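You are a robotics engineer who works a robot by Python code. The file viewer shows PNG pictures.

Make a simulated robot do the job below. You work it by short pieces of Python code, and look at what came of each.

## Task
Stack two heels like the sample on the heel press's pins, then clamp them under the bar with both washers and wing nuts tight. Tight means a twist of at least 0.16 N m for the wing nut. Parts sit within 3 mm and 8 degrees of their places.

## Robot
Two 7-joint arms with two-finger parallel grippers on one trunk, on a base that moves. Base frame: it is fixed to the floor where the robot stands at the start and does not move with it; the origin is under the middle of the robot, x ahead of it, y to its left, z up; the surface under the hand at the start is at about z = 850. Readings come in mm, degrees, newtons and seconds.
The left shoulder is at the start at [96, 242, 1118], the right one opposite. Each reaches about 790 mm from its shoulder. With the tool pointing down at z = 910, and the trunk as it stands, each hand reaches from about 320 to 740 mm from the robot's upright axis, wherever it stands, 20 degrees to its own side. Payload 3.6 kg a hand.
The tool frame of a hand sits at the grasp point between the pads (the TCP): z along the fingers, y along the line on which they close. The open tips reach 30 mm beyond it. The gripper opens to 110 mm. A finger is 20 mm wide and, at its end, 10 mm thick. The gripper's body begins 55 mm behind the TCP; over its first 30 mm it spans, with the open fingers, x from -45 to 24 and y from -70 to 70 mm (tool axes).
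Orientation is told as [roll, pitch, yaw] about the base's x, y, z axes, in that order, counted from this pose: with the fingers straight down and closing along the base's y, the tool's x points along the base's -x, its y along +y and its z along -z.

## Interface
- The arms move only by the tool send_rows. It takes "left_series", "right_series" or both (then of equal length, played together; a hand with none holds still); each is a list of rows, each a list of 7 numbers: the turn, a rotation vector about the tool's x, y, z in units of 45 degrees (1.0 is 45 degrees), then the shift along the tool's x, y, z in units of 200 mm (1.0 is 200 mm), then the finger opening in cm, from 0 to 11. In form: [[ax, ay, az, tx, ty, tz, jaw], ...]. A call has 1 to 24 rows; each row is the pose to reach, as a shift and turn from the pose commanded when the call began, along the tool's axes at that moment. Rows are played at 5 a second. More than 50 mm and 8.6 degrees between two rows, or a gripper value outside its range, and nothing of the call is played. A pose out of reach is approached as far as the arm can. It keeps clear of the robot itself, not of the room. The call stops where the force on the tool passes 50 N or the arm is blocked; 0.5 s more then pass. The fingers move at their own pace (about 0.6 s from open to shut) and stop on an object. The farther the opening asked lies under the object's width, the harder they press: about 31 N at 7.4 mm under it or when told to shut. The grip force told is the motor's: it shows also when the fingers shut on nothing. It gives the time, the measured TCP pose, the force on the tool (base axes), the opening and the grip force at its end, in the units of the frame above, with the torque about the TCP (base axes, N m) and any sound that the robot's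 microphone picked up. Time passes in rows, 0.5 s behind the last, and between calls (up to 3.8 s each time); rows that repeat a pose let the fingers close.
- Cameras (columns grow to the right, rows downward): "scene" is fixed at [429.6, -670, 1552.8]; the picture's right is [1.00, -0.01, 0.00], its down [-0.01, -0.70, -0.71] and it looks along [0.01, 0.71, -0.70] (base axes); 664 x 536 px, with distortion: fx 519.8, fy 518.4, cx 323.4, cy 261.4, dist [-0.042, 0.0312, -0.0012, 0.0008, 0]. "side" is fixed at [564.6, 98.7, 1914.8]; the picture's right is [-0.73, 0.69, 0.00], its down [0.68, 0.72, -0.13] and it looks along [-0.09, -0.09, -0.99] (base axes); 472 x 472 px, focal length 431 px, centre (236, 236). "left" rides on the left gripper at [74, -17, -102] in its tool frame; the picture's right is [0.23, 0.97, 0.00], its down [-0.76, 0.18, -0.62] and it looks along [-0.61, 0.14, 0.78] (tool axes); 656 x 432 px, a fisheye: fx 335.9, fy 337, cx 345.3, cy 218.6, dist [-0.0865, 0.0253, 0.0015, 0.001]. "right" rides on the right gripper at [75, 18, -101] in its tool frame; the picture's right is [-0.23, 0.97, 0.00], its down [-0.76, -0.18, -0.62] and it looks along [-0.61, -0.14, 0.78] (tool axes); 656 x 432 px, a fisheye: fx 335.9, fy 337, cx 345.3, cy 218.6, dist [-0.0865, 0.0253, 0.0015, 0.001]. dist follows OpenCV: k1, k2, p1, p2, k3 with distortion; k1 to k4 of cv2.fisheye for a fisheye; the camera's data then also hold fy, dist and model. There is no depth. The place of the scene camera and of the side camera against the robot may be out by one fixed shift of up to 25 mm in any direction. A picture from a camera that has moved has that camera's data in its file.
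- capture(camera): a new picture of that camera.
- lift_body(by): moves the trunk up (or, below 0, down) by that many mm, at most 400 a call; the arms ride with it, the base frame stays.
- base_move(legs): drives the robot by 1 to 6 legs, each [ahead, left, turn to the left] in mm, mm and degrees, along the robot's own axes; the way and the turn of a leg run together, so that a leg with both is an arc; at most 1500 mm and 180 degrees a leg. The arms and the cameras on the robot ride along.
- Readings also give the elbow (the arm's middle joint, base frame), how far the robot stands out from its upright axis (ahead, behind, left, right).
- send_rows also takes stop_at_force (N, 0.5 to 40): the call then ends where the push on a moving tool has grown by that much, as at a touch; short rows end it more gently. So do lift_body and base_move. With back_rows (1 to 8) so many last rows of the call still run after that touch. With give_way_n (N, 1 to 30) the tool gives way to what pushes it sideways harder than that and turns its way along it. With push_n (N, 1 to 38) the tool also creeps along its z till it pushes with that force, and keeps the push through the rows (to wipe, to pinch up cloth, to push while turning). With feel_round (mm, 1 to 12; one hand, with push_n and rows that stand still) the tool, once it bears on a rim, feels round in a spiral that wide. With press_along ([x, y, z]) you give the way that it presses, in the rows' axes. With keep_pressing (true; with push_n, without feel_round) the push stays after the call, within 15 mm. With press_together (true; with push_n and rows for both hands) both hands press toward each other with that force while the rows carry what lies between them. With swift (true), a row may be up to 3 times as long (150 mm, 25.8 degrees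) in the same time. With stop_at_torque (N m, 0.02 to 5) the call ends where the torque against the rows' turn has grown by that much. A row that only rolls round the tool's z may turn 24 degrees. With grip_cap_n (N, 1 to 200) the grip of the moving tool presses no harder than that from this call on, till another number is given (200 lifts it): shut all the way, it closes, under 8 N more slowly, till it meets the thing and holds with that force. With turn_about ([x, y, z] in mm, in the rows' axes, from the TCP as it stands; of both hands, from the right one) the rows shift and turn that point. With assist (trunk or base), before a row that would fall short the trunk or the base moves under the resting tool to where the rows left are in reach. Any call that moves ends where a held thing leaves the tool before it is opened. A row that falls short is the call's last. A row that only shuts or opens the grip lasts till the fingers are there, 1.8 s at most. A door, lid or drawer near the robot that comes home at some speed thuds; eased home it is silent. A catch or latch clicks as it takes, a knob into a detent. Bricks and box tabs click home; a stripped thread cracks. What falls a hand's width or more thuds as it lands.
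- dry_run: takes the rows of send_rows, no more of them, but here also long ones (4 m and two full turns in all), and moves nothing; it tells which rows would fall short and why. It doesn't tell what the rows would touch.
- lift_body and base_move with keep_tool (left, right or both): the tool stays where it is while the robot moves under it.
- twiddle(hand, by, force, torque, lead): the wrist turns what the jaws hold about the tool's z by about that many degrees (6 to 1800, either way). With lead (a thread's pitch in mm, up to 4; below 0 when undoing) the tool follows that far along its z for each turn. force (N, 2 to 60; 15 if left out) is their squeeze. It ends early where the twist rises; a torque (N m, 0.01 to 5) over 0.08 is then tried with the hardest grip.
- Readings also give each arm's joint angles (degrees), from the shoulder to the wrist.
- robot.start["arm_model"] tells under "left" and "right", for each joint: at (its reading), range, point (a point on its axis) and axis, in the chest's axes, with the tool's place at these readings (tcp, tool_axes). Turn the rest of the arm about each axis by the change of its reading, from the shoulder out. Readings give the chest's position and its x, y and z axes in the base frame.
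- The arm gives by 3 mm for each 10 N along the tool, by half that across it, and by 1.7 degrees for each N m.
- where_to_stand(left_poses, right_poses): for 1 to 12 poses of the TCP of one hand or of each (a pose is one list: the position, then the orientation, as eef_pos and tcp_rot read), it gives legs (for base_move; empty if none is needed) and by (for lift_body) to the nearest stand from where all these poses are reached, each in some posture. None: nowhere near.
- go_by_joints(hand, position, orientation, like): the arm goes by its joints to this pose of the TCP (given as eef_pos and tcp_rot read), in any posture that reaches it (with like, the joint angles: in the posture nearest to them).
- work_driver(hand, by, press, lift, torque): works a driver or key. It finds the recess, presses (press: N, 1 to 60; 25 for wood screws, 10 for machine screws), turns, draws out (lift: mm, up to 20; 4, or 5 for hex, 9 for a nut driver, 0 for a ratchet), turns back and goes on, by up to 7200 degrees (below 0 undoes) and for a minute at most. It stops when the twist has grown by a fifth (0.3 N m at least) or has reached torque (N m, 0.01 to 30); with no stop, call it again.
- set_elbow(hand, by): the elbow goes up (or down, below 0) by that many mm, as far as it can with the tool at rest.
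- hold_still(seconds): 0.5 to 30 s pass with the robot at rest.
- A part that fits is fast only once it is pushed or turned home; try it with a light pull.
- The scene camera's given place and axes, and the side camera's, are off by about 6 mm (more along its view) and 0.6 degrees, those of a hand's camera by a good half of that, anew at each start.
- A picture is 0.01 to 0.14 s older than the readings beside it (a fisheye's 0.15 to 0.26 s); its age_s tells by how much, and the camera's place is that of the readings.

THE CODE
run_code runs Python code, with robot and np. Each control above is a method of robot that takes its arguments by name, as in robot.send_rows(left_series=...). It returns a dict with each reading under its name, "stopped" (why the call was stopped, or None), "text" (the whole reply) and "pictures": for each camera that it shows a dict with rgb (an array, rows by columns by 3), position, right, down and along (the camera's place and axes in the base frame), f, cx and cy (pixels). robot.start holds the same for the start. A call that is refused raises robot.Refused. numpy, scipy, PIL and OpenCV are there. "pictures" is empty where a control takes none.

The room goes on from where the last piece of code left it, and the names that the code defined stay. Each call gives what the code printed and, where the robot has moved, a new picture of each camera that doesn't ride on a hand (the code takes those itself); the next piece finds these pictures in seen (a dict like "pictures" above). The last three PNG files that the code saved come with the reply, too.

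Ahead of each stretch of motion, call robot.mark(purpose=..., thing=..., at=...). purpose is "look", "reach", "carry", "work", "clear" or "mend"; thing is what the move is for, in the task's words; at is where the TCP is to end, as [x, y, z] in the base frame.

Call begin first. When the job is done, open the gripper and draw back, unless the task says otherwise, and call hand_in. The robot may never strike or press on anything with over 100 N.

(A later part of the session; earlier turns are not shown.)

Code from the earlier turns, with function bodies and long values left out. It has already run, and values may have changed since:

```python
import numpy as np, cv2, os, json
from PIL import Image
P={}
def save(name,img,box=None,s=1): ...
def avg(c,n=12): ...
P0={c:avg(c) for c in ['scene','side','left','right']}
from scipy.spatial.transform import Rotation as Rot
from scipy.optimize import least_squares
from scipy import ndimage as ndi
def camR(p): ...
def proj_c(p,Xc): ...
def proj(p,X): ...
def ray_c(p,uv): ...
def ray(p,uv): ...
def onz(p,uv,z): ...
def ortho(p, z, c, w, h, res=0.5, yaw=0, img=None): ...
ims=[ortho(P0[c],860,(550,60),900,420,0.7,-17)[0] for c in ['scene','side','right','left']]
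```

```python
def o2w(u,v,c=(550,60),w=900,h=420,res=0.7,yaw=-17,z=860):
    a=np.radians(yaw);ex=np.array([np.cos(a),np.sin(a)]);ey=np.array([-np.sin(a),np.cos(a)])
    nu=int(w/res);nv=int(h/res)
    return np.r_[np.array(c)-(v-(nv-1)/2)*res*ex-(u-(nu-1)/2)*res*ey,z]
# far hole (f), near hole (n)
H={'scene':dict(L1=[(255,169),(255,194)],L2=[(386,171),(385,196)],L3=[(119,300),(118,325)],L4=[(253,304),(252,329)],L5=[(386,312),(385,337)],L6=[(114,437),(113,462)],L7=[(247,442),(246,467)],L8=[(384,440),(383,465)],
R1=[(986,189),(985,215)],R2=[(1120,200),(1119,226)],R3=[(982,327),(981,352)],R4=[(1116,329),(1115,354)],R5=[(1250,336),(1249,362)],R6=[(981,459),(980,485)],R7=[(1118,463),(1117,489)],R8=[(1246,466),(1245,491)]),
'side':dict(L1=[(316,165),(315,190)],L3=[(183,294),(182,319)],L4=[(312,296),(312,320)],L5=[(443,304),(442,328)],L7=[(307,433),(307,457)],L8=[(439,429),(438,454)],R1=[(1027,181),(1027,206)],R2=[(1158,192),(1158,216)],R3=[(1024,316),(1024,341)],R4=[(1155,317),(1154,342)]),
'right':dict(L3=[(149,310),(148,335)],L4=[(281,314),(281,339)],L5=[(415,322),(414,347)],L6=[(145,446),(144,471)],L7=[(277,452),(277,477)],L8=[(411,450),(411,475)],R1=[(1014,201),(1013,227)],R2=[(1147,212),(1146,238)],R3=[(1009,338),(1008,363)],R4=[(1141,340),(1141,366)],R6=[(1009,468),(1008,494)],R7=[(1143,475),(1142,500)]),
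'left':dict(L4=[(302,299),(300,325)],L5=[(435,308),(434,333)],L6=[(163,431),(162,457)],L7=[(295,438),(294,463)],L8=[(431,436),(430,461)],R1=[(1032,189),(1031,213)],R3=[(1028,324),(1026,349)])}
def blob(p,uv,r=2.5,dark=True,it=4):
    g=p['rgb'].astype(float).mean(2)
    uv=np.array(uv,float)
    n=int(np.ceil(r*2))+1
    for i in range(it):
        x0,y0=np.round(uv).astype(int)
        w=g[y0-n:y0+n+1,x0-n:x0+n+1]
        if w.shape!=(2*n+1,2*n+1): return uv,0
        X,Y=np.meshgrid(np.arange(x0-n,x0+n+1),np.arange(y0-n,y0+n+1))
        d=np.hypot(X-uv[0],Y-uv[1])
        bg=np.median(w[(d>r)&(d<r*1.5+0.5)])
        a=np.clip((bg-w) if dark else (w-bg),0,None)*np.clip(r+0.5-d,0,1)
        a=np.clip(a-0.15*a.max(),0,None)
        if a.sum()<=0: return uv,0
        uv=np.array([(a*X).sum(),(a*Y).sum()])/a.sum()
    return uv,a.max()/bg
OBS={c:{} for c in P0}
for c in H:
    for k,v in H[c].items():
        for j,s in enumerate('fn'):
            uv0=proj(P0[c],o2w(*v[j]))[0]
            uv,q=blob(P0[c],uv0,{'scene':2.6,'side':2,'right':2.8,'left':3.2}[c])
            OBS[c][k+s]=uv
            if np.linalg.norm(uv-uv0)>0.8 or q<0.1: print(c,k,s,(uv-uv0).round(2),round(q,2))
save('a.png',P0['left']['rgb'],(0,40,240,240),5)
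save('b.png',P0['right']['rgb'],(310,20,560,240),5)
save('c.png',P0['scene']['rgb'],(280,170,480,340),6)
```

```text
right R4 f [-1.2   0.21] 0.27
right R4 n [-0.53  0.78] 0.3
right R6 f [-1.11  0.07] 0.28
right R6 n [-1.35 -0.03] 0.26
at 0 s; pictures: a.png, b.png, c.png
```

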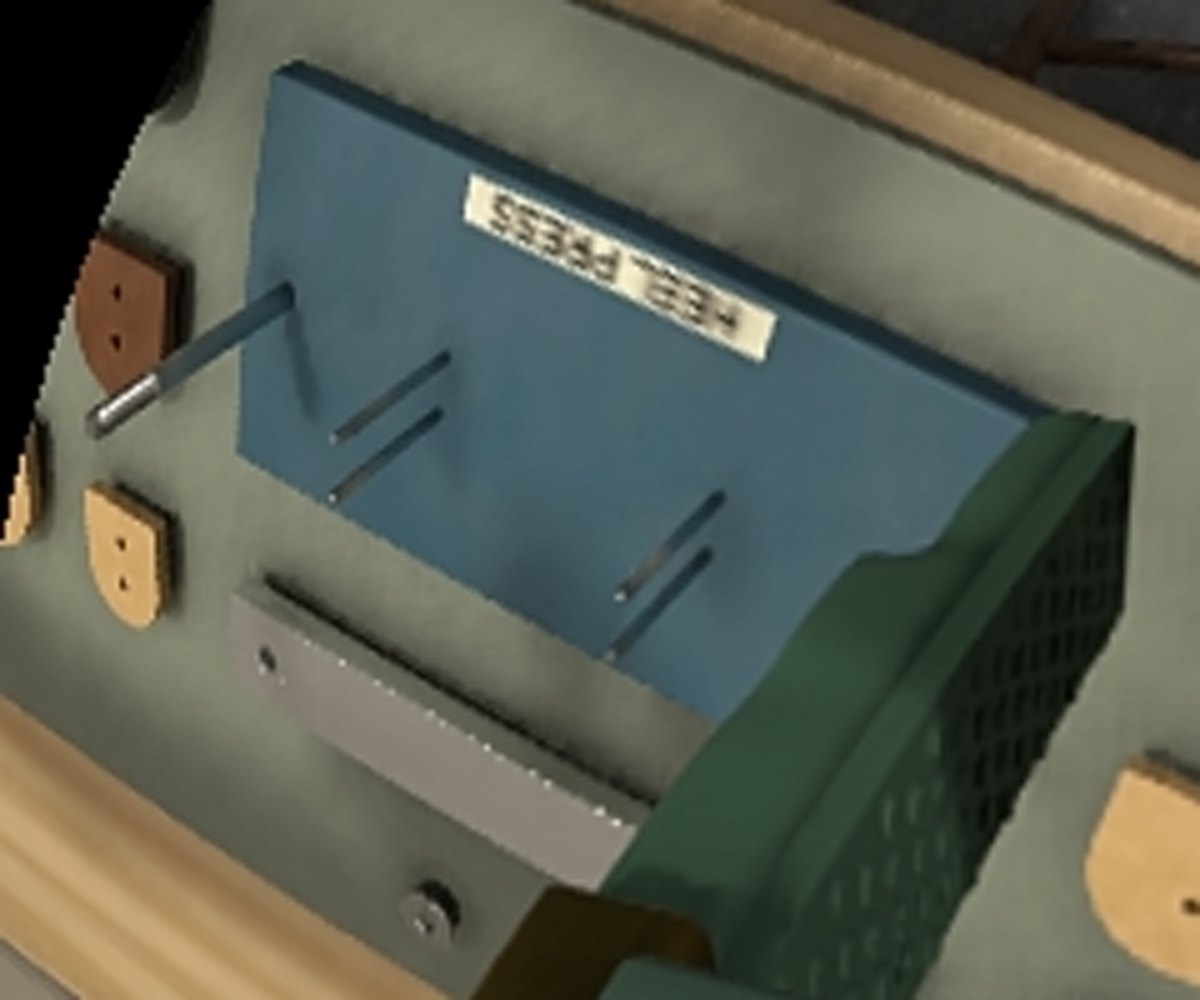

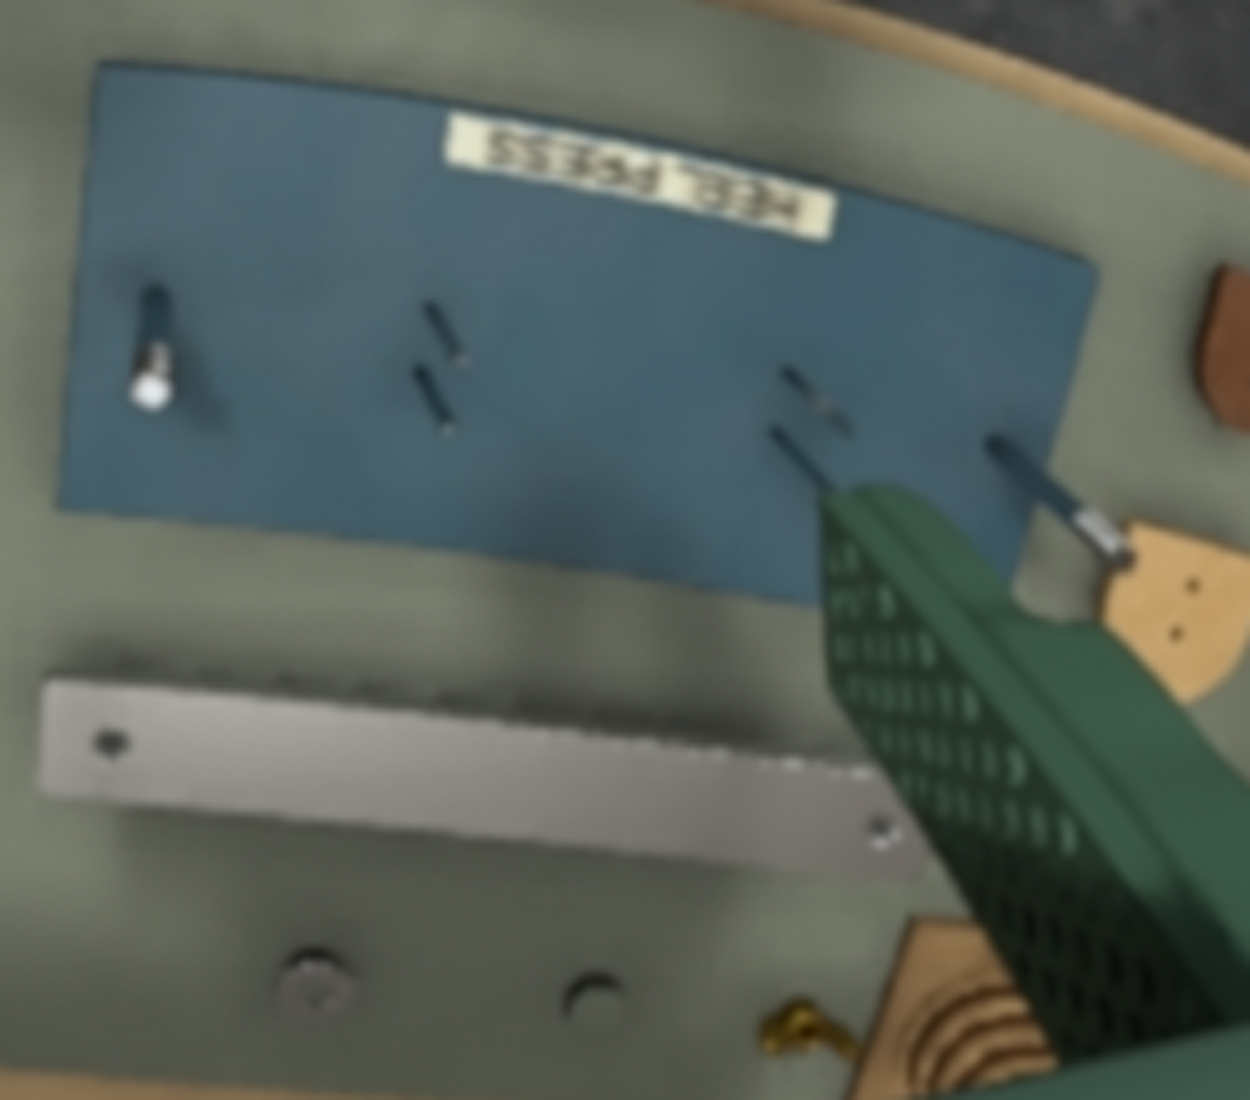

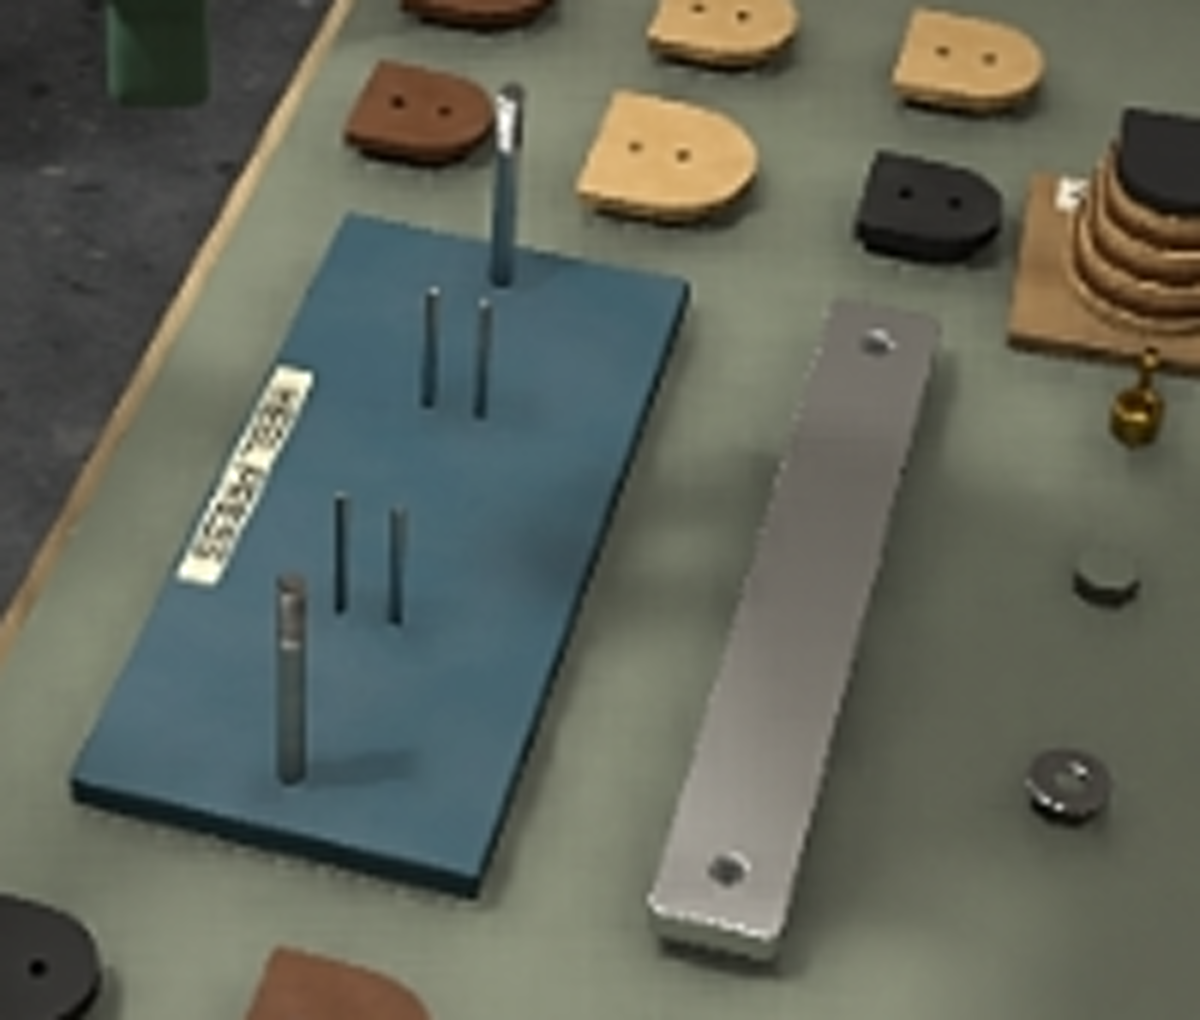

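```python
def add(c,d,box,s,O=None):
    O=OBS[c] if O is None else O
    for k,(u,v) in d.items(): O[k]=np.array([box[0]+(u+.5)/s-.5,box[1]+(v+.5)/s-.5])
# A = left station, B = right station ; b base, t tip
add('left',dict(cRn=(273,73),cRf=(238,453),PRb=(285,294),PRt=(95,428),Bnb=(445,357),Bnt=(334,439),Bfb=(436,413),Bft=(333,497),Anb=(718,497),Ant=(620,597),Afb=(706,554),Aft=(609,657),barR=(268,660),W1=(430,916),labRn=(472,174),labRf=(465,221),labLn=(776,316),labLf=(764,362)),(0,40),5)
add('right',dict(cRn=(97,68),cRf=(57,508),cLn=(1099,270),PRb=(156,296),PRt=(151,390),Bnb=(430,307),Bnt=(462,358),Bfb=(419,371),Bft=(449,428),Anb=(786,372),Ant=(852,435),Afb=(774,431),PLb=(995,443),PLt=(1124,558),barR=(111,743),barL=(882,832),W1=(317,990),W2=None or (-10**6,0),labRn=(451,111),labRf=(445,163),labLn=(837,192),labLf=(828,241)),(310,20),5)
del OBS['right']['W2']
add('scene',dict(cRn=(72,779),cRf=(478,878),cLn=(350,213),cLf=(690,281),PRb=(291,776),PRt=(291,581),PLb=(501,281),PLt=(511,92),Bnb=(340,609),Bnt=(342,495),Bfb=(395,621),Bft=(398,509),Anb=(429,404),Ant=(433,290),Afb=(480,414),Aft=(485,301),barR=(727,869),barL=(877,342),W1=(1068,779),labRn=(177,578),labRf=(214,585),labLn=(280,366),labLf=(314,372)),(280,170),6)
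add('side',dict(cRn=(442,366),cRf=(290,436),cLn=(606,711),cLf=(451,785),PRt=(373,401),PLt=(523,722),barR=(213,496),barL=(350,801),W1=(143,638),N1=(240,861),N2=(620,1209)),(110,80),3.5)
add('scene',dict(W2=(422,403)),(200,270),4.5)
add('right',dict(W2=(488,122)),(0,0),2)
cams=['scene','side','left','right']
def adj(p,d):
    q=dict(p);R=camR(p)@Rot.from_rotvec(np.radians(d[3:])).as_matrix().T
    q['position']=p['position']+d[:3];q['right'],q['down'],q['along']=R;return q
def tri(ps,uvs):
    A=np.zeros((3,3));b=np.zeros(3)
    for p,uv in zip(ps,uvs):
        d=ray(p,uv)[0];M=np.eye(3)-np.outer(d,d);A+=M;b+=M@p['position']
    return np.linalg.solve(A,b)
names=sorted({k for c in cams for k in OBS[c] if sum(k in OBS[d] for d in cams)>1})
X0=np.array([tri([P0[c] for c in cams if k in OBS[c]],[OBS[c][k] for c in cams if k in OBS[c]]) for k in names])
ix={k:i for i,k in enumerate(names)}
def res(x):
    D=x[:24].reshape(4,6);X=x[24:].reshape(-1,3);r=[]
    for c,d in zip(cams,D):
        ks=[k for k in OBS[c] if k in ix]
        e=proj(adj(P0[c],d),X[[ix[k] for k in ks]])-np.array([OBS[c][k] for k in ks])
        r.append(e.ravel()/0.3)
        r.append(d/(np.array([15]*3+[.5]*3) if c in('scene','side') else np.array([2]*3+[.25]*3)))
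    for a in ['An','Af','Bn','Bf','PL','PR']: r.append((X[ix[a+'b'],:2]-X[ix[a+'t'],:2])/0.3)
    zs=X[[ix[k] for k in ['cRn','cRf','cLn','cLf','Anb','Afb','Bnb','Bfb','PLb','PRb']],2]; r.append((zs-zs.mean())/0.4)
    zs=X[[ix[k] for k in names if k[0] in 'LR' and k[:2] not in('L2','R6')],2]; r.append((zs-zs.mean())/0.3)
    return np.concatenate(r)
s=least_squares(res,np.r_[np.zeros(24),X0.ravel()],loss='soft_l1')
D=s.x[:24].reshape(4,6);X=s.x[24:].reshape(-1,3);print(D.round(2),np.sqrt(np.mean(s.fun**2)))
W={k:X[ix[k]] for k in names}
for k in names: print(k,W[k].round(1))
C0={c:adj(P0[c],d) for c,d in zip(cams,D)}
```

```text
[[-10.68  11.55 -17.93   0.16   0.35  -0.07]
 [-16.12   6.11  -6.74   0.3   -0.04  -0.34]
 [ -2.25   0.94   1.1   -0.18  -0.24  -0.05]
 [  4.77  -1.34  -0.69   0.04   0.29   0.02]] 0.5344527501393653
Afb [493.9  71.1 876.8]
Aft [493.8  71.  923.7]
Anb [478.   76.3 876.6]
Ant [478.1  76.5 923.5]
Bfb [463.1 -19.3 876.8]
Bft [463.1 -19.  922.3]
Bnb [447.1 -13.6 876.7]
Bnt [447.  -13.5 923.2]
L1f [689.1 258.4 876.9]
L1n [673.2 263.6 876.9]
L3f [632.7 372.  876.9]
L3n [617.  377.7 877. ]
L4f [604.1 287.  877. ]
L4n [588.5 292.5 876.9]
L5f [572.5 203.5 877. ]
L5n [556.9 209.  877. ]
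L6f [546.5 401.4 877. ]
L6n [530.6 406.7 877. ]
L7f [516.8 318.2 877. ]
L7n [500.8 323.4 876.9]
L8f [491.9 231.2 876.9]
L8n [475.8 236.6 877. ]
PLb [504.9 137.7 876.5]
PLt [504.8 137.7 952.9]
PRb [431.3 -78.3 876.5]
PRt [431.5 -78.2 953.4]
R1f [ 533.3 -203.1  877. ]
R1n [ 517.3 -197.4  876.9]
R2f [ 500.2 -286.   876.9]
R2n [ 484.2 -280.5  877. ]
R3f [ 446.8 -173.3  877. ]
R3n [ 430.8 -167.9  877. ]
R4f [ 419.1 -258.8  877.1]
R4n [ 403.4 -253.1  877.1]
R6f [ 362.9 -148.4  880.1]
R6n [ 346.5 -142.9  880.1]
R7f [ 333.  -232.8  876.9]
R7n [ 317.1 -227.2  876.9]
W1 [650.7 -80.7 871.6]
W2 [ 375.  -190.8  863.3]
barL [622.8  97.5 882.2]
barR [ 548.8 -118.7  880.6]
cLf [567.2 136.3 876.5]
cLn [456.1 174.  876.6]
cRf [ 481.  -115.8  876.1]
cRn [370.1 -77.8 876. ]
labLf [442.4  91.7 877.2]
labLn [430.6  95.4 877.4]
labRf [410.7  -3.  876.6]
labRn [3.987e+02 6.000e-01 8.766e+02]
at 0 s; pictures: none, as the robot has not moved
```

```python
for k,z in (('L2',880),('R5',877),('R8',877)):
    for s_ in 'fn': W[k+s_]=onz(C0['scene'],OBS['scene'][k+s_],z)[0]
lifts=['L%d'%i for i in range(1,9)]+['R%d'%i for i in range(1,9)]
v=W['PLb']-W['PRb'];YAW=np.degrees(np.arctan2(-v[0],v[1]));print('yaw',YAW,np.linalg.norm(v))
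tiles={c:[] for c in cams}
for k in lifts:
    c_=(W[k+'f']+W[k+'n'])/2;d=W[k+'f']-W[k+'n']
    out=[]
    for c in ['scene','side','right']:
        im,_=ortho(C0[c],c_[2],c_,80,80,0.25,YAW); tiles[c].append(im)
        f=im.astype(float)
        col=np.median(f[110:130,120:200].reshape(-1,3),0)
        # row profile near holes
        prof=f[170:215].mean(0); sc=np.linalg.norm(prof-col,axis=1)
        def edge(sc,i0,st):
            i=i0
            th=None
            g=np.abs(np.gradient(ndi.gaussian_filter1d(sc,1.5)))
            rng=np.arange(i0,0 if st<0 else len(sc)-1,st)[:80]
            return rng[np.argmax(g[rng]*(1-0.004*np.arange(len(rng))))]
        a=edge(sc,90,-1);b=edge(sc,230,1)
        prof=f[:,145:175].mean(1); sc=np.linalg.norm(prof-col,axis=1)
        t=edge(sc,95,-1);bo=edge(sc,215,1)
        out.append('%s w%.1f off%.1f far%.1f near%.1f'%(c,(b-a)*.25,((a+b)/2-159.5)*.25,(159.5-t)*.25,(bo-159.5)*.25))
    print(k,c_.round(1),round(np.degrees(np.arctan2(d[1],d[0])),1),round(np.linalg.norm(d),1),'|',' | '.join(out))
for c,n in (('scene','a.png'),('side','b.png')):
    save(n,np.vstack([np.hstack(tiles[c][i*4:i*4+4]) for i in range(4)]))
save('c.png',np.hstack([ortho(C0['side'],z,(735,150),130,130,0.2,YAW)[0] for z in (900,)]))
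```

```text
yaw -18.8225601692723 228.1867362545866
L1 [681.2 261.  876.9] -18.1 16.8 | scene w56.2 off4.8 far26.9 near22.4 | side w48.0 off0.1 far27.1 near22.6 | right w42.5 off1.6 far26.6 near21.4
L2 [653.  174.2 880. ] -20.5 16.8 | scene w57.2 off7.8 far24.1 near22.4 | side w42.0 off-1.4 far31.6 near22.4 | right w45.2 off-1.5 far21.6 near13.9
L3 [624.8 374.9 877. ] -20.0 16.7 | scene w51.2 off0.2 far29.9 near22.4 | side w52.8 off1.2 far28.9 near22.4 | right w50.5 off1.6 far27.9 near25.6
L4 [596.3 289.8 877. ] -19.6 16.6 | scene w48.8 off-0.2 far27.1 near22.4 | side w48.2 off0.0 far27.6 near22.4 | right w49.0 off0.6 far27.6 near22.4
L5 [564.7 206.2 877. ] -19.1 16.6 | scene w60.5 off0.1 far33.4 near22.4 | side w60.2 off0.0 far33.6 near22.4 | right w55.0 off-2.6 far24.4 near22.6
L6 [538.5 404.1 877. ] -18.6 16.8 | scene w56.2 off0.2 far32.4 near22.1 | side w59.2 off1.2 far32.1 near22.4 | right w56.8 off1.5 far31.4 near23.4
L7 [508.8 320.8 876.9] -18.1 16.8 | scene w58.0 off-0.6 far33.6 near22.9 | side w57.2 off1.2 far33.9 near20.9 | right w58.2 off0.2 far31.6 near24.9
L8 [483.9 233.9 877. ] -18.5 17.0 | scene w56.5 off5.9 far27.9 near22.9 | side w51.8 off-2.5 far27.1 near22.4 | right w44.5 off0.6 far25.1 near22.6
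R1 [ 525.3 -200.2  877. ] -19.6 16.9 | scene w42.0 off-0.1 far24.1 near22.6 | side w42.5 off-0.1 far24.4 near22.6 | right w42.8 off-0.5 far23.9 near22.4
R2 [ 492.2 -283.2  877. ] -19.0 16.9 | scene w60.0 off0.1 far33.1 near22.4 | side w60.2 off0.0 far33.6 near22.1 | right w60.2 off-0.2 far25.6 near23.4
R3 [ 438.8 -170.6  877. ] -18.8 16.9 | scene w51.0 off-0.1 far28.1 near22.6 | side w49.8 off0.0 far29.6 near22.1 | right w50.5 off-0.6 far27.9 near22.1
R4 [ 411.3 -255.9  877.1] -19.7 16.8 | scene w44.8 off-0.2 far24.9 near22.6 | side w43.8 off-0.2 far26.1 near22.1 | right w43.8 off-0.8 far25.1 near21.9
R5 [ 380.2 -339.4  877. ] -18.8 16.7 | scene w53.8 off0.2 far30.1 near22.6 | side w54.5 off-0.4 far30.4 near22.4 | right w54.8 off-0.8 far30.1 near22.9
R6 [ 354.7 -145.6  880.1] -18.4 17.2 | scene w47.2 off2.5 far26.9 near22.4 | side w66.5 off-1.1 far30.1 near26.6 | right w43.5 off-2.9 far23.1 near23.4
R7 [ 325.  -230.   876.9] -19.2 16.9 | scene w54.0 off0.4 far30.1 near22.4 | side w37.0 off-0.1 far33.6 near23.4 | right w54.0 off-0.6 far29.9 near22.4
R8 [ 298.4 -311.3  877. ] -19.5 16.8 | scene w42.8 off-0.2 far24.4 near22.4 | side w39.5 off1.9 far24.9 near13.9 | right w41.8 off-0.8 far24.4 near22.6
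at 0 s; pictures: a.png, b.png, c.png
```

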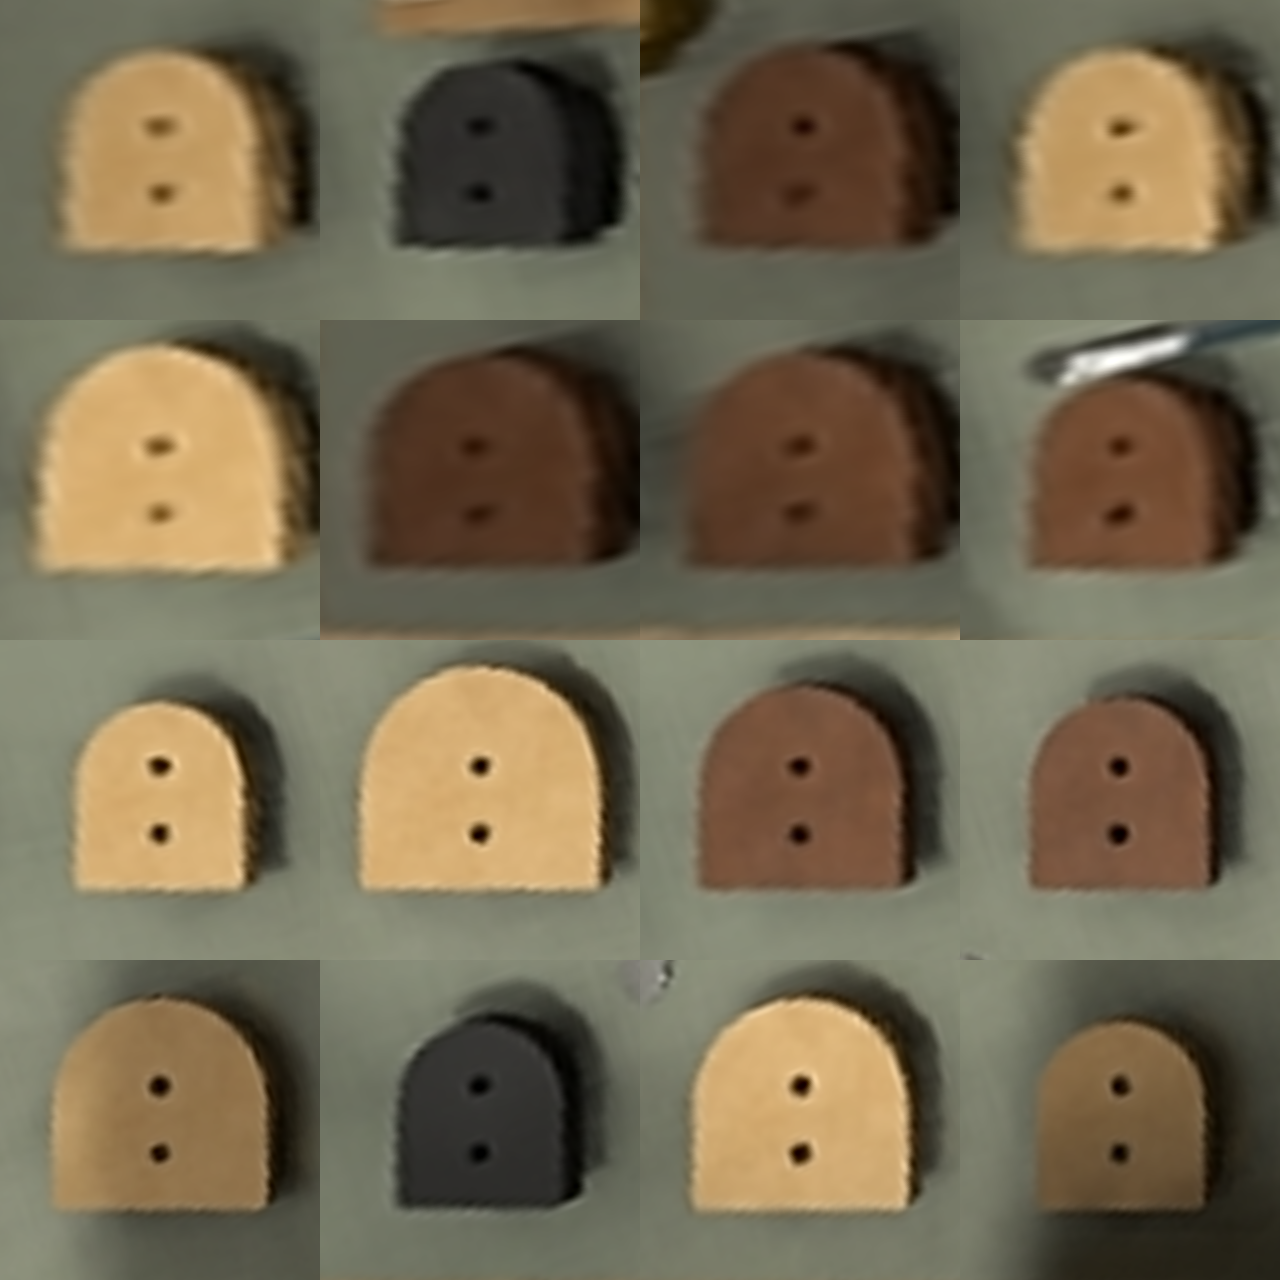

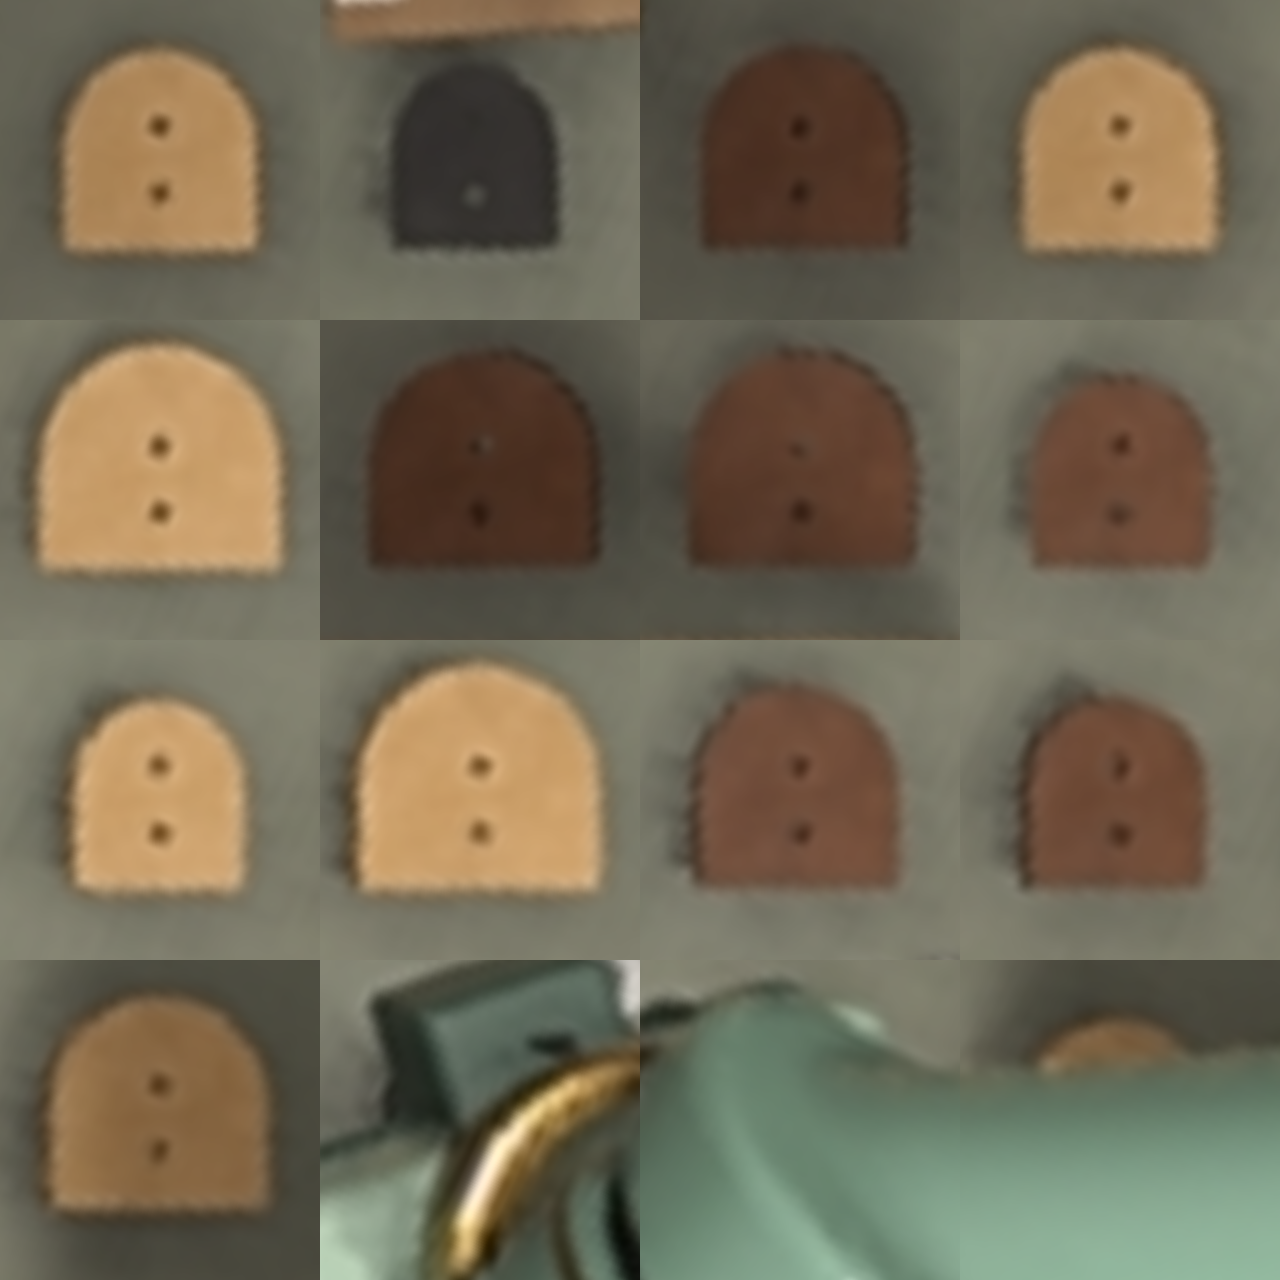

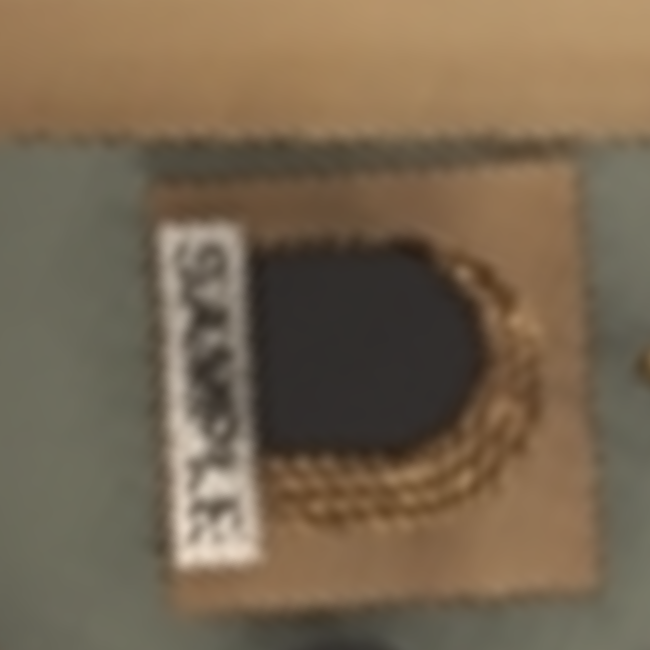

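```python
R0=np.diag([-1.,1,-1])
def rpy2R(rpy): return Rot.from_euler('xyz',rpy,degrees=True).as_matrix()@R0
def R2rpy(R): return Rot.from_matrix(R@R0.T).as_euler('xyz',degrees=True)
last=robot.start
def pose(h,r=None):
    r=last if r is None else r
    return np.array(r[h+'_eef_pos'],float),rpy2R(r[h+'_tcp_rot'])
print(robot.start['left_eef_pos'],robot.start['left_tcp_rot'],P0['left']['position'],repr(P0['left']['right']))
for h in ('left','right'):
    p,R=pose(h); print(h,R.T@(P0[h]['position']-p),(camR(P0[h])@R).round(4))
cen={k:(W[k+'f']+W[k+'n'])/2 for k in lifts}
SA=(W['Anb']+W['Afb'])/2;SB=(W['Bnb']+W['Bfb'])/2
N1=onz(C0['side'],OBS['side']['N1'],873)[0];N2=onz(C0['side'],OBS['side']['N2'],873)[0];print(N1,N2)
Lp=[[*cen[k][:2],902,0,0,YAW] for k in ['L1','L3','L6','L8','L2']]+[[*SA[:2],905,0,0,YAW],[*SB[:2],905,0,0,YAW],[*SB[:2],990,0,0,YAW],[*N2[:2],895,0,0,YAW],[*N1[:2],895,0,0,YAW]]
Rp=[[*cen[k][:2],902,0,0,YAW] for k in ['R1','R2','R5','R8','R6']]+[[*SA[:2],905,0,0,YAW],[*SB[:2],905,0,0,YAW],[*SA[:2],990,0,0,YAW],[*W['W1'][:2],895,0,0,YAW]]
Lp=[[float(a) for a in q] for q in Lp];Rp=[[float(a) for a in q] for q in Rp]
print(robot.where_to_stand(left_poses=Lp,right_poses=Rp))
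print(robot.dry_run(left_series=[[0,0,0.4,-0.9,-0.4,0.8,7]]))
ims=[]
for h in ('left','right'):
    p,R=pose(h);im=cv2.resize(P0[h]['rgb'],None,fx=2,fy=2,interpolation=cv2.INTER_CUBIC)
    for sy in(-1,1):
        for q in [(10,55,30),(-10,55,30),(10,55,0),(-10,55,0),(10,65,30),(10,55,-30),(-10,55,-30)]:
            uv=proj(P0[h],p+R@(np.array(q)*[1,sy,1]))[0]
            cv2.circle(im,tuple(np.round(uv*2+.5).astype(int).tolist()),3,(255,0,0),-1)
    ims.append(im[200:650])
save('a.png',np.vstack(ims))
save('b.png',P0['right']['rgb'],(470,195,540,250),14)
```

```text
[375.5, 290.7, 1077.9] [0.0, 0.1, 0.1] [ 302.4  274.9 1180. ] array([-2.291e-01,  9.734e-01,  2.000e-04])
left [  73.3055515   -15.67239243 -101.97221305] [[ 2.274e-01  9.738e-01  2.000e-04]
 [-7.599e-01  1.776e-01 -6.253e-01]
 [-6.090e-01  1.420e-01  7.804e-01]]
right [  77.8271821    16.33523827 -101.7289522 ] [[-2.295e-01  9.733e-01 -9.000e-04]
 [-7.590e-01 -1.796e-01 -6.259e-01]
 [-6.093e-01 -1.430e-01  7.799e-01]]
[704.35031634  75.23383122 873.        ] [676.29180535 412.28421594 873.        ]
{'stopped': None, 'text': 'legs: [[75.0, 150.0, 0.0], [0.0, 0.0, -15.0]]\nby: -200.0', 'legs': [[75.0, 150.0, 0.0], [0.0, 0.0, -15.0]], 'by': -200.0, 'pictures': {}}
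{'stopped': None, 'text': 'every row is in reach', 'every row is in reach': '', 'pictures': {}}
at 0 s; pictures: scene, side, a.png, b.png
```

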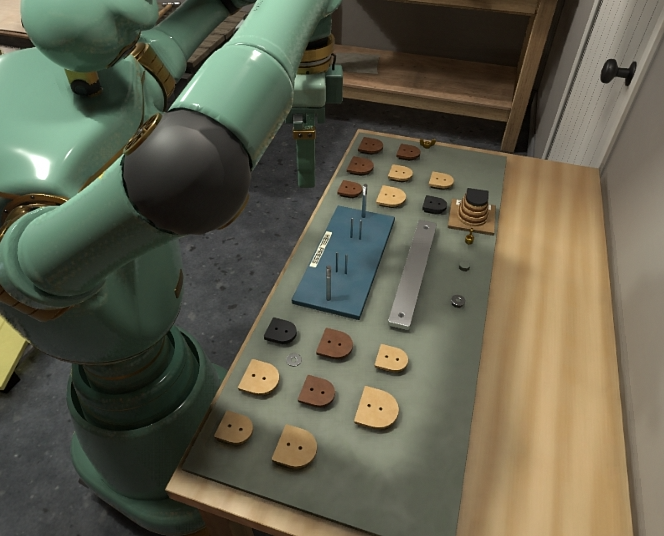

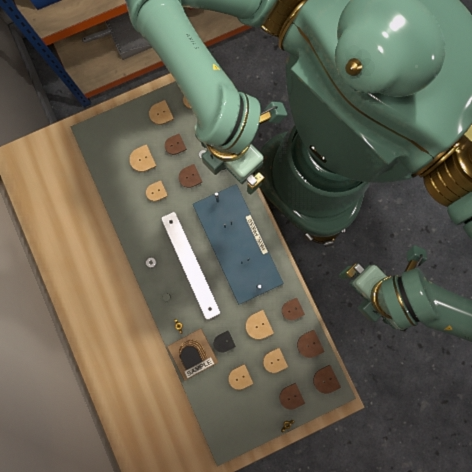

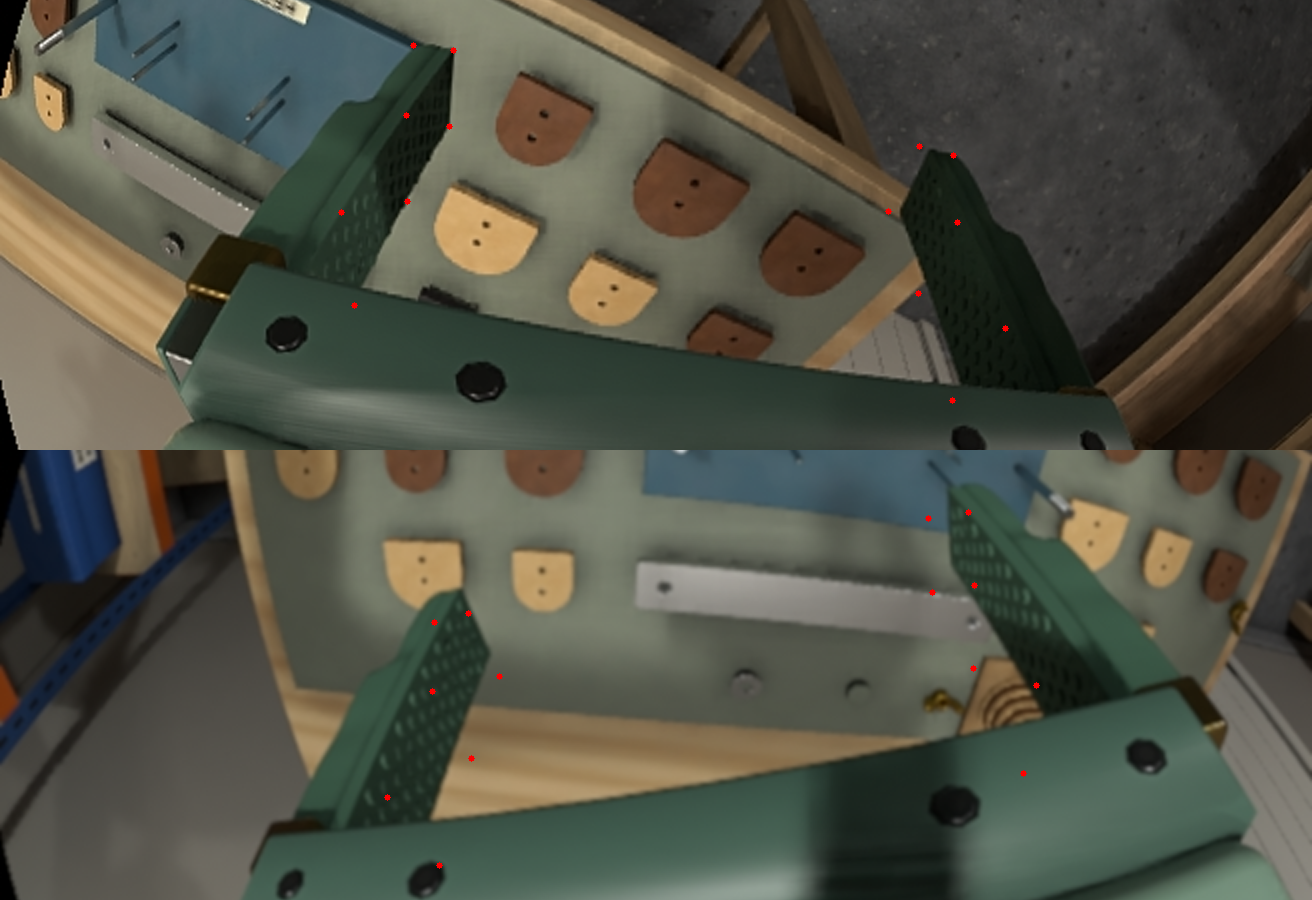

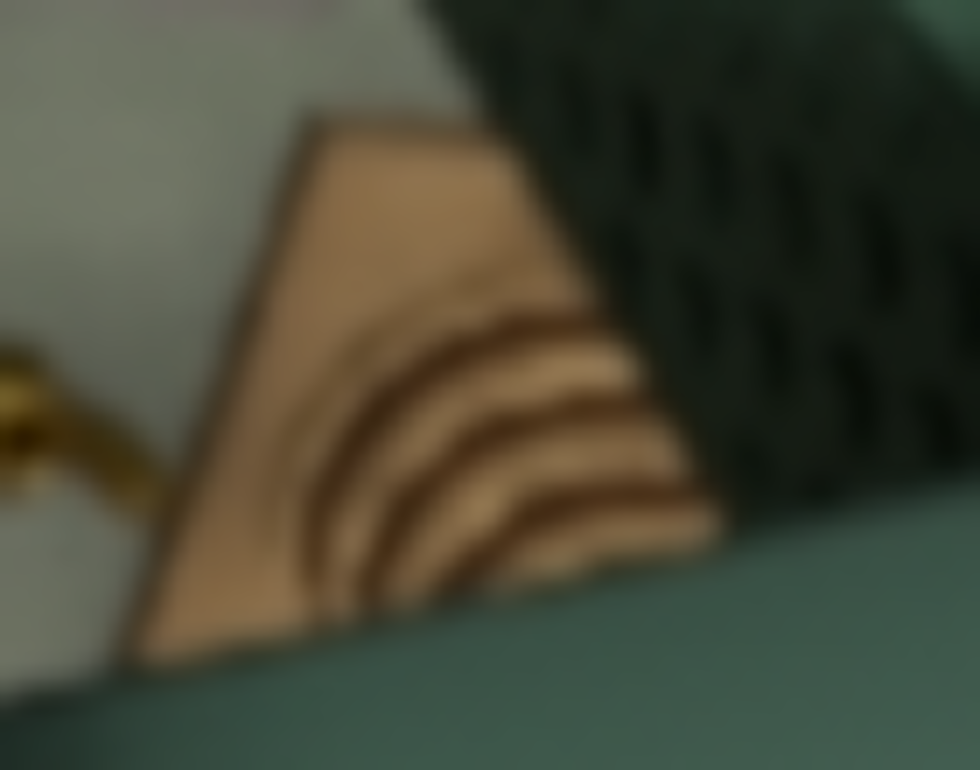

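```python
def Rz(a): return Rot.from_euler('z',a,degrees=True).as_matrix()
def Rdown(yaw): return Rz(yaw)@R0
def row(pc,Rc,p,R,jaw):
    return [*(np.degrees(Rot.from_matrix(Rc.T@R).as_rotvec())/45).tolist(),*((Rc.T@(np.array(p)-pc))/200).tolist(),float(jaw)/10]
EU=Rz(YAW)[:,0];EV=Rz(YAW)[:,1];EZ=np.array([0,0,1.])
MID=(SA+SB)/2
print('mid u,v',MID@EU,MID@EV)
def test(h,seq,base):
    b=np.array([base[0],base[1],0]);Rb=Rz(-base[2]);pc,Rc=pose(h)
    rows=[row(pc,Rc,Rb@(np.array(p)-b),Rb@Rdown(y),80) for p,y in seq]
    return robot.dry_run(**{h+'_series':rows})['text']
def at(p,z): return np.array([p[0],p[1],z],float)
for du in (0,-30,30):
    b=EU*du+EV*(MID@EV);base=(b[0],b[1],YAW);print(du,base)
    print('L',test('left',[(at(cen['L5'],960),YAW),(at(cen['L5'],902),YAW),(at(SA,990),YAW),(at(SA,905),YAW),(at(cen['L6'],902),YAW),(at(SB,990),YAW),(at(SB,905),YAW),(at(cen['L1'],902),YAW),(at(cen['L8'],902),YAW),(at(N2,895),YAW),(at(W['PLt'],975),YAW),(at(N1,895),YAW),(at(N1,895),YAW-90),(at(W['PRt'],975),YAW-90)],base))
    print('R',test('right',[(at(cen['R2'],960),YAW),(at(cen['R2'],902),YAW),(at(SB,990),YAW),(at(SB,905),YAW),(at(cen['R8'],902),YAW),(at(SA,990),YAW),(at(SA,905),YAW),(at(cen['R5'],902),YAW),(at(cen['R6'],902),YAW),(at((W['barL']+W['barR'])/2,900),YAW+90),(at(MID,1000),YAW+90),(at(W['W1'],895),YAW),(at(W['PLt'],975),YAW),(at(W['W2'],892),YAW)],base))
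```

```text
mid u,v 436.1373199549414 178.90274302837747
0 (np.float64(57.72089703115237), np.float64(169.3354348888524), np.float64(-18.8225601692723))
L left hand would fall short: row 6, 7, 8, 14 (row 6: the arm would meet the other arm; short by 100.0 mm and 0.0 degrees; the last pose is in reach with the trunk moved by 50.0 mm; with assist the robot looks for a place from which the rows are in reach)
R right hand would fall short: row 10, 11, 12 (row 10: joint 7 at its end (1 is at the shoulder); short by 123.0 mm and 43.0 degrees; another posture of the arm reaches the last pose; with assist the robot looks for a place from which the rows are in reach)
-30 (np.float64(29.325228185204185), np.float64(179.01458726864516), np.float64(-18.8225601692723))
L left hand would fall short: row 6, 7, 8, 14 (row 6: the arm would meet the other arm; short by 81.0 mm and 0.0 degrees; another posture of the arm reaches the last pose; with assist the robot looks for a place from which the rows are in reach)
R right hand would fall short: row 10, 11, 12 (row 10: joint 7 at its end (1 is at the shoulder); short by 143.0 mm and 48.0 degrees; another posture of the arm reaches the last pose; with assist the robot looks for a place from which the rows are in reach)
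30 (np.float64(86.11656587710056), np.float64(159.65628250905965), np.float64(-18.8225601692723))
L left hand would fall short: row 3, 6, 7, 8, 14 (row 3: the arm would meet the other arm; short by 10.0 mm and 0.0 degrees; the last pose is in reach with the trunk moved by 50.0 mm; with assist the robot looks for a place from which the rows are in reach)
R right hand would fall short: row 10, 11, 12 (row 10: joint 7 at its end (1 is at the shoulder); short by 113.0 mm and 38.0 degrees; another posture of the arm reaches the last pose; with assist the robot looks for a place from which the rows are in reach)
at 0 s; pictures: scene, side
```

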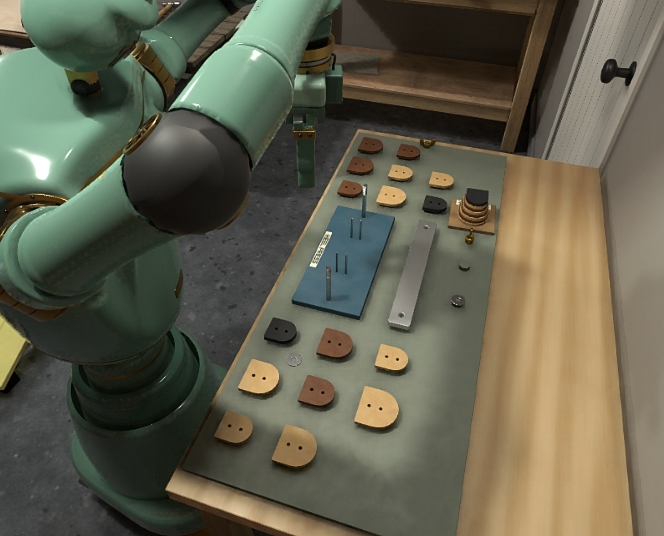

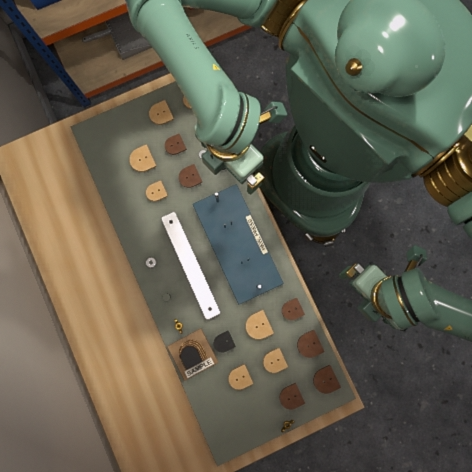

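```python
for uv in [(432,68),(595,85),(420,100),(555,108),(765,150),(545,170),(250,40)]:
    for z in (0,150):
        q=onz(C0['left'],np.array(uv)/2,z)[0];print(uv,z,q.round(0),'u,v',round(q@EU),round(q@EV))
ims=[]
for c in ['left','side','scene']:
    im,Xg=ortho(C0[c],0,(200,200),1300,1300,2.5,YAW)
    b=EU*0+EV*179
    for cc,col in ((b,(255,0,0)),(np.zeros(3),(0,255,0))):
        m=np.abs(np.linalg.norm(Xg[...,:2]-cc[:2],axis=-1)-275)<3
        im[m]=col
    ims.append((255*(im/255.)**0.6).astype(np.uint8))
save('a.png',np.hstack(ims))
save('b.png',(255*(P0['left']['rgb']/255.)**0.5).astype(np.uint8),(60,0,500,200),3)
```

```text
(432, 68) 0 [ 500. -164.    0.] u,v 526 6
(432, 68) 150 [ 474. -108.  150.] u,v 484 51
(595, 85) 0 [499. 146.   0.] u,v 425 300
(595, 85) 150 [474. 163. 150.] u,v 396 307
(420, 100) 0 [ 565. -180.    0.] u,v 593 12
(420, 100) 150 [ 532. -122.  150.] u,v 543 56
(555, 108) 0 [554.  84.   0.] u,v 497 258
(555, 108) 150 [522. 108. 150.] u,v 459 271
(765, 150) 0 [555. 468.   0.] u,v 374 622
(765, 150) 150 [522. 443. 150.] u,v 352 588
(545, 170) 0 [677.  85.   0.] u,v 614 299
(545, 170) 150 [629. 110. 150.] u,v 560 307
(250, 40) 0 [ 438. -604.    0.] u,v 610 -431
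(250, 40) 150 [ 420. -493.  150.] u,v 557 -331
at 0 s; pictures: a.png, b.png
```

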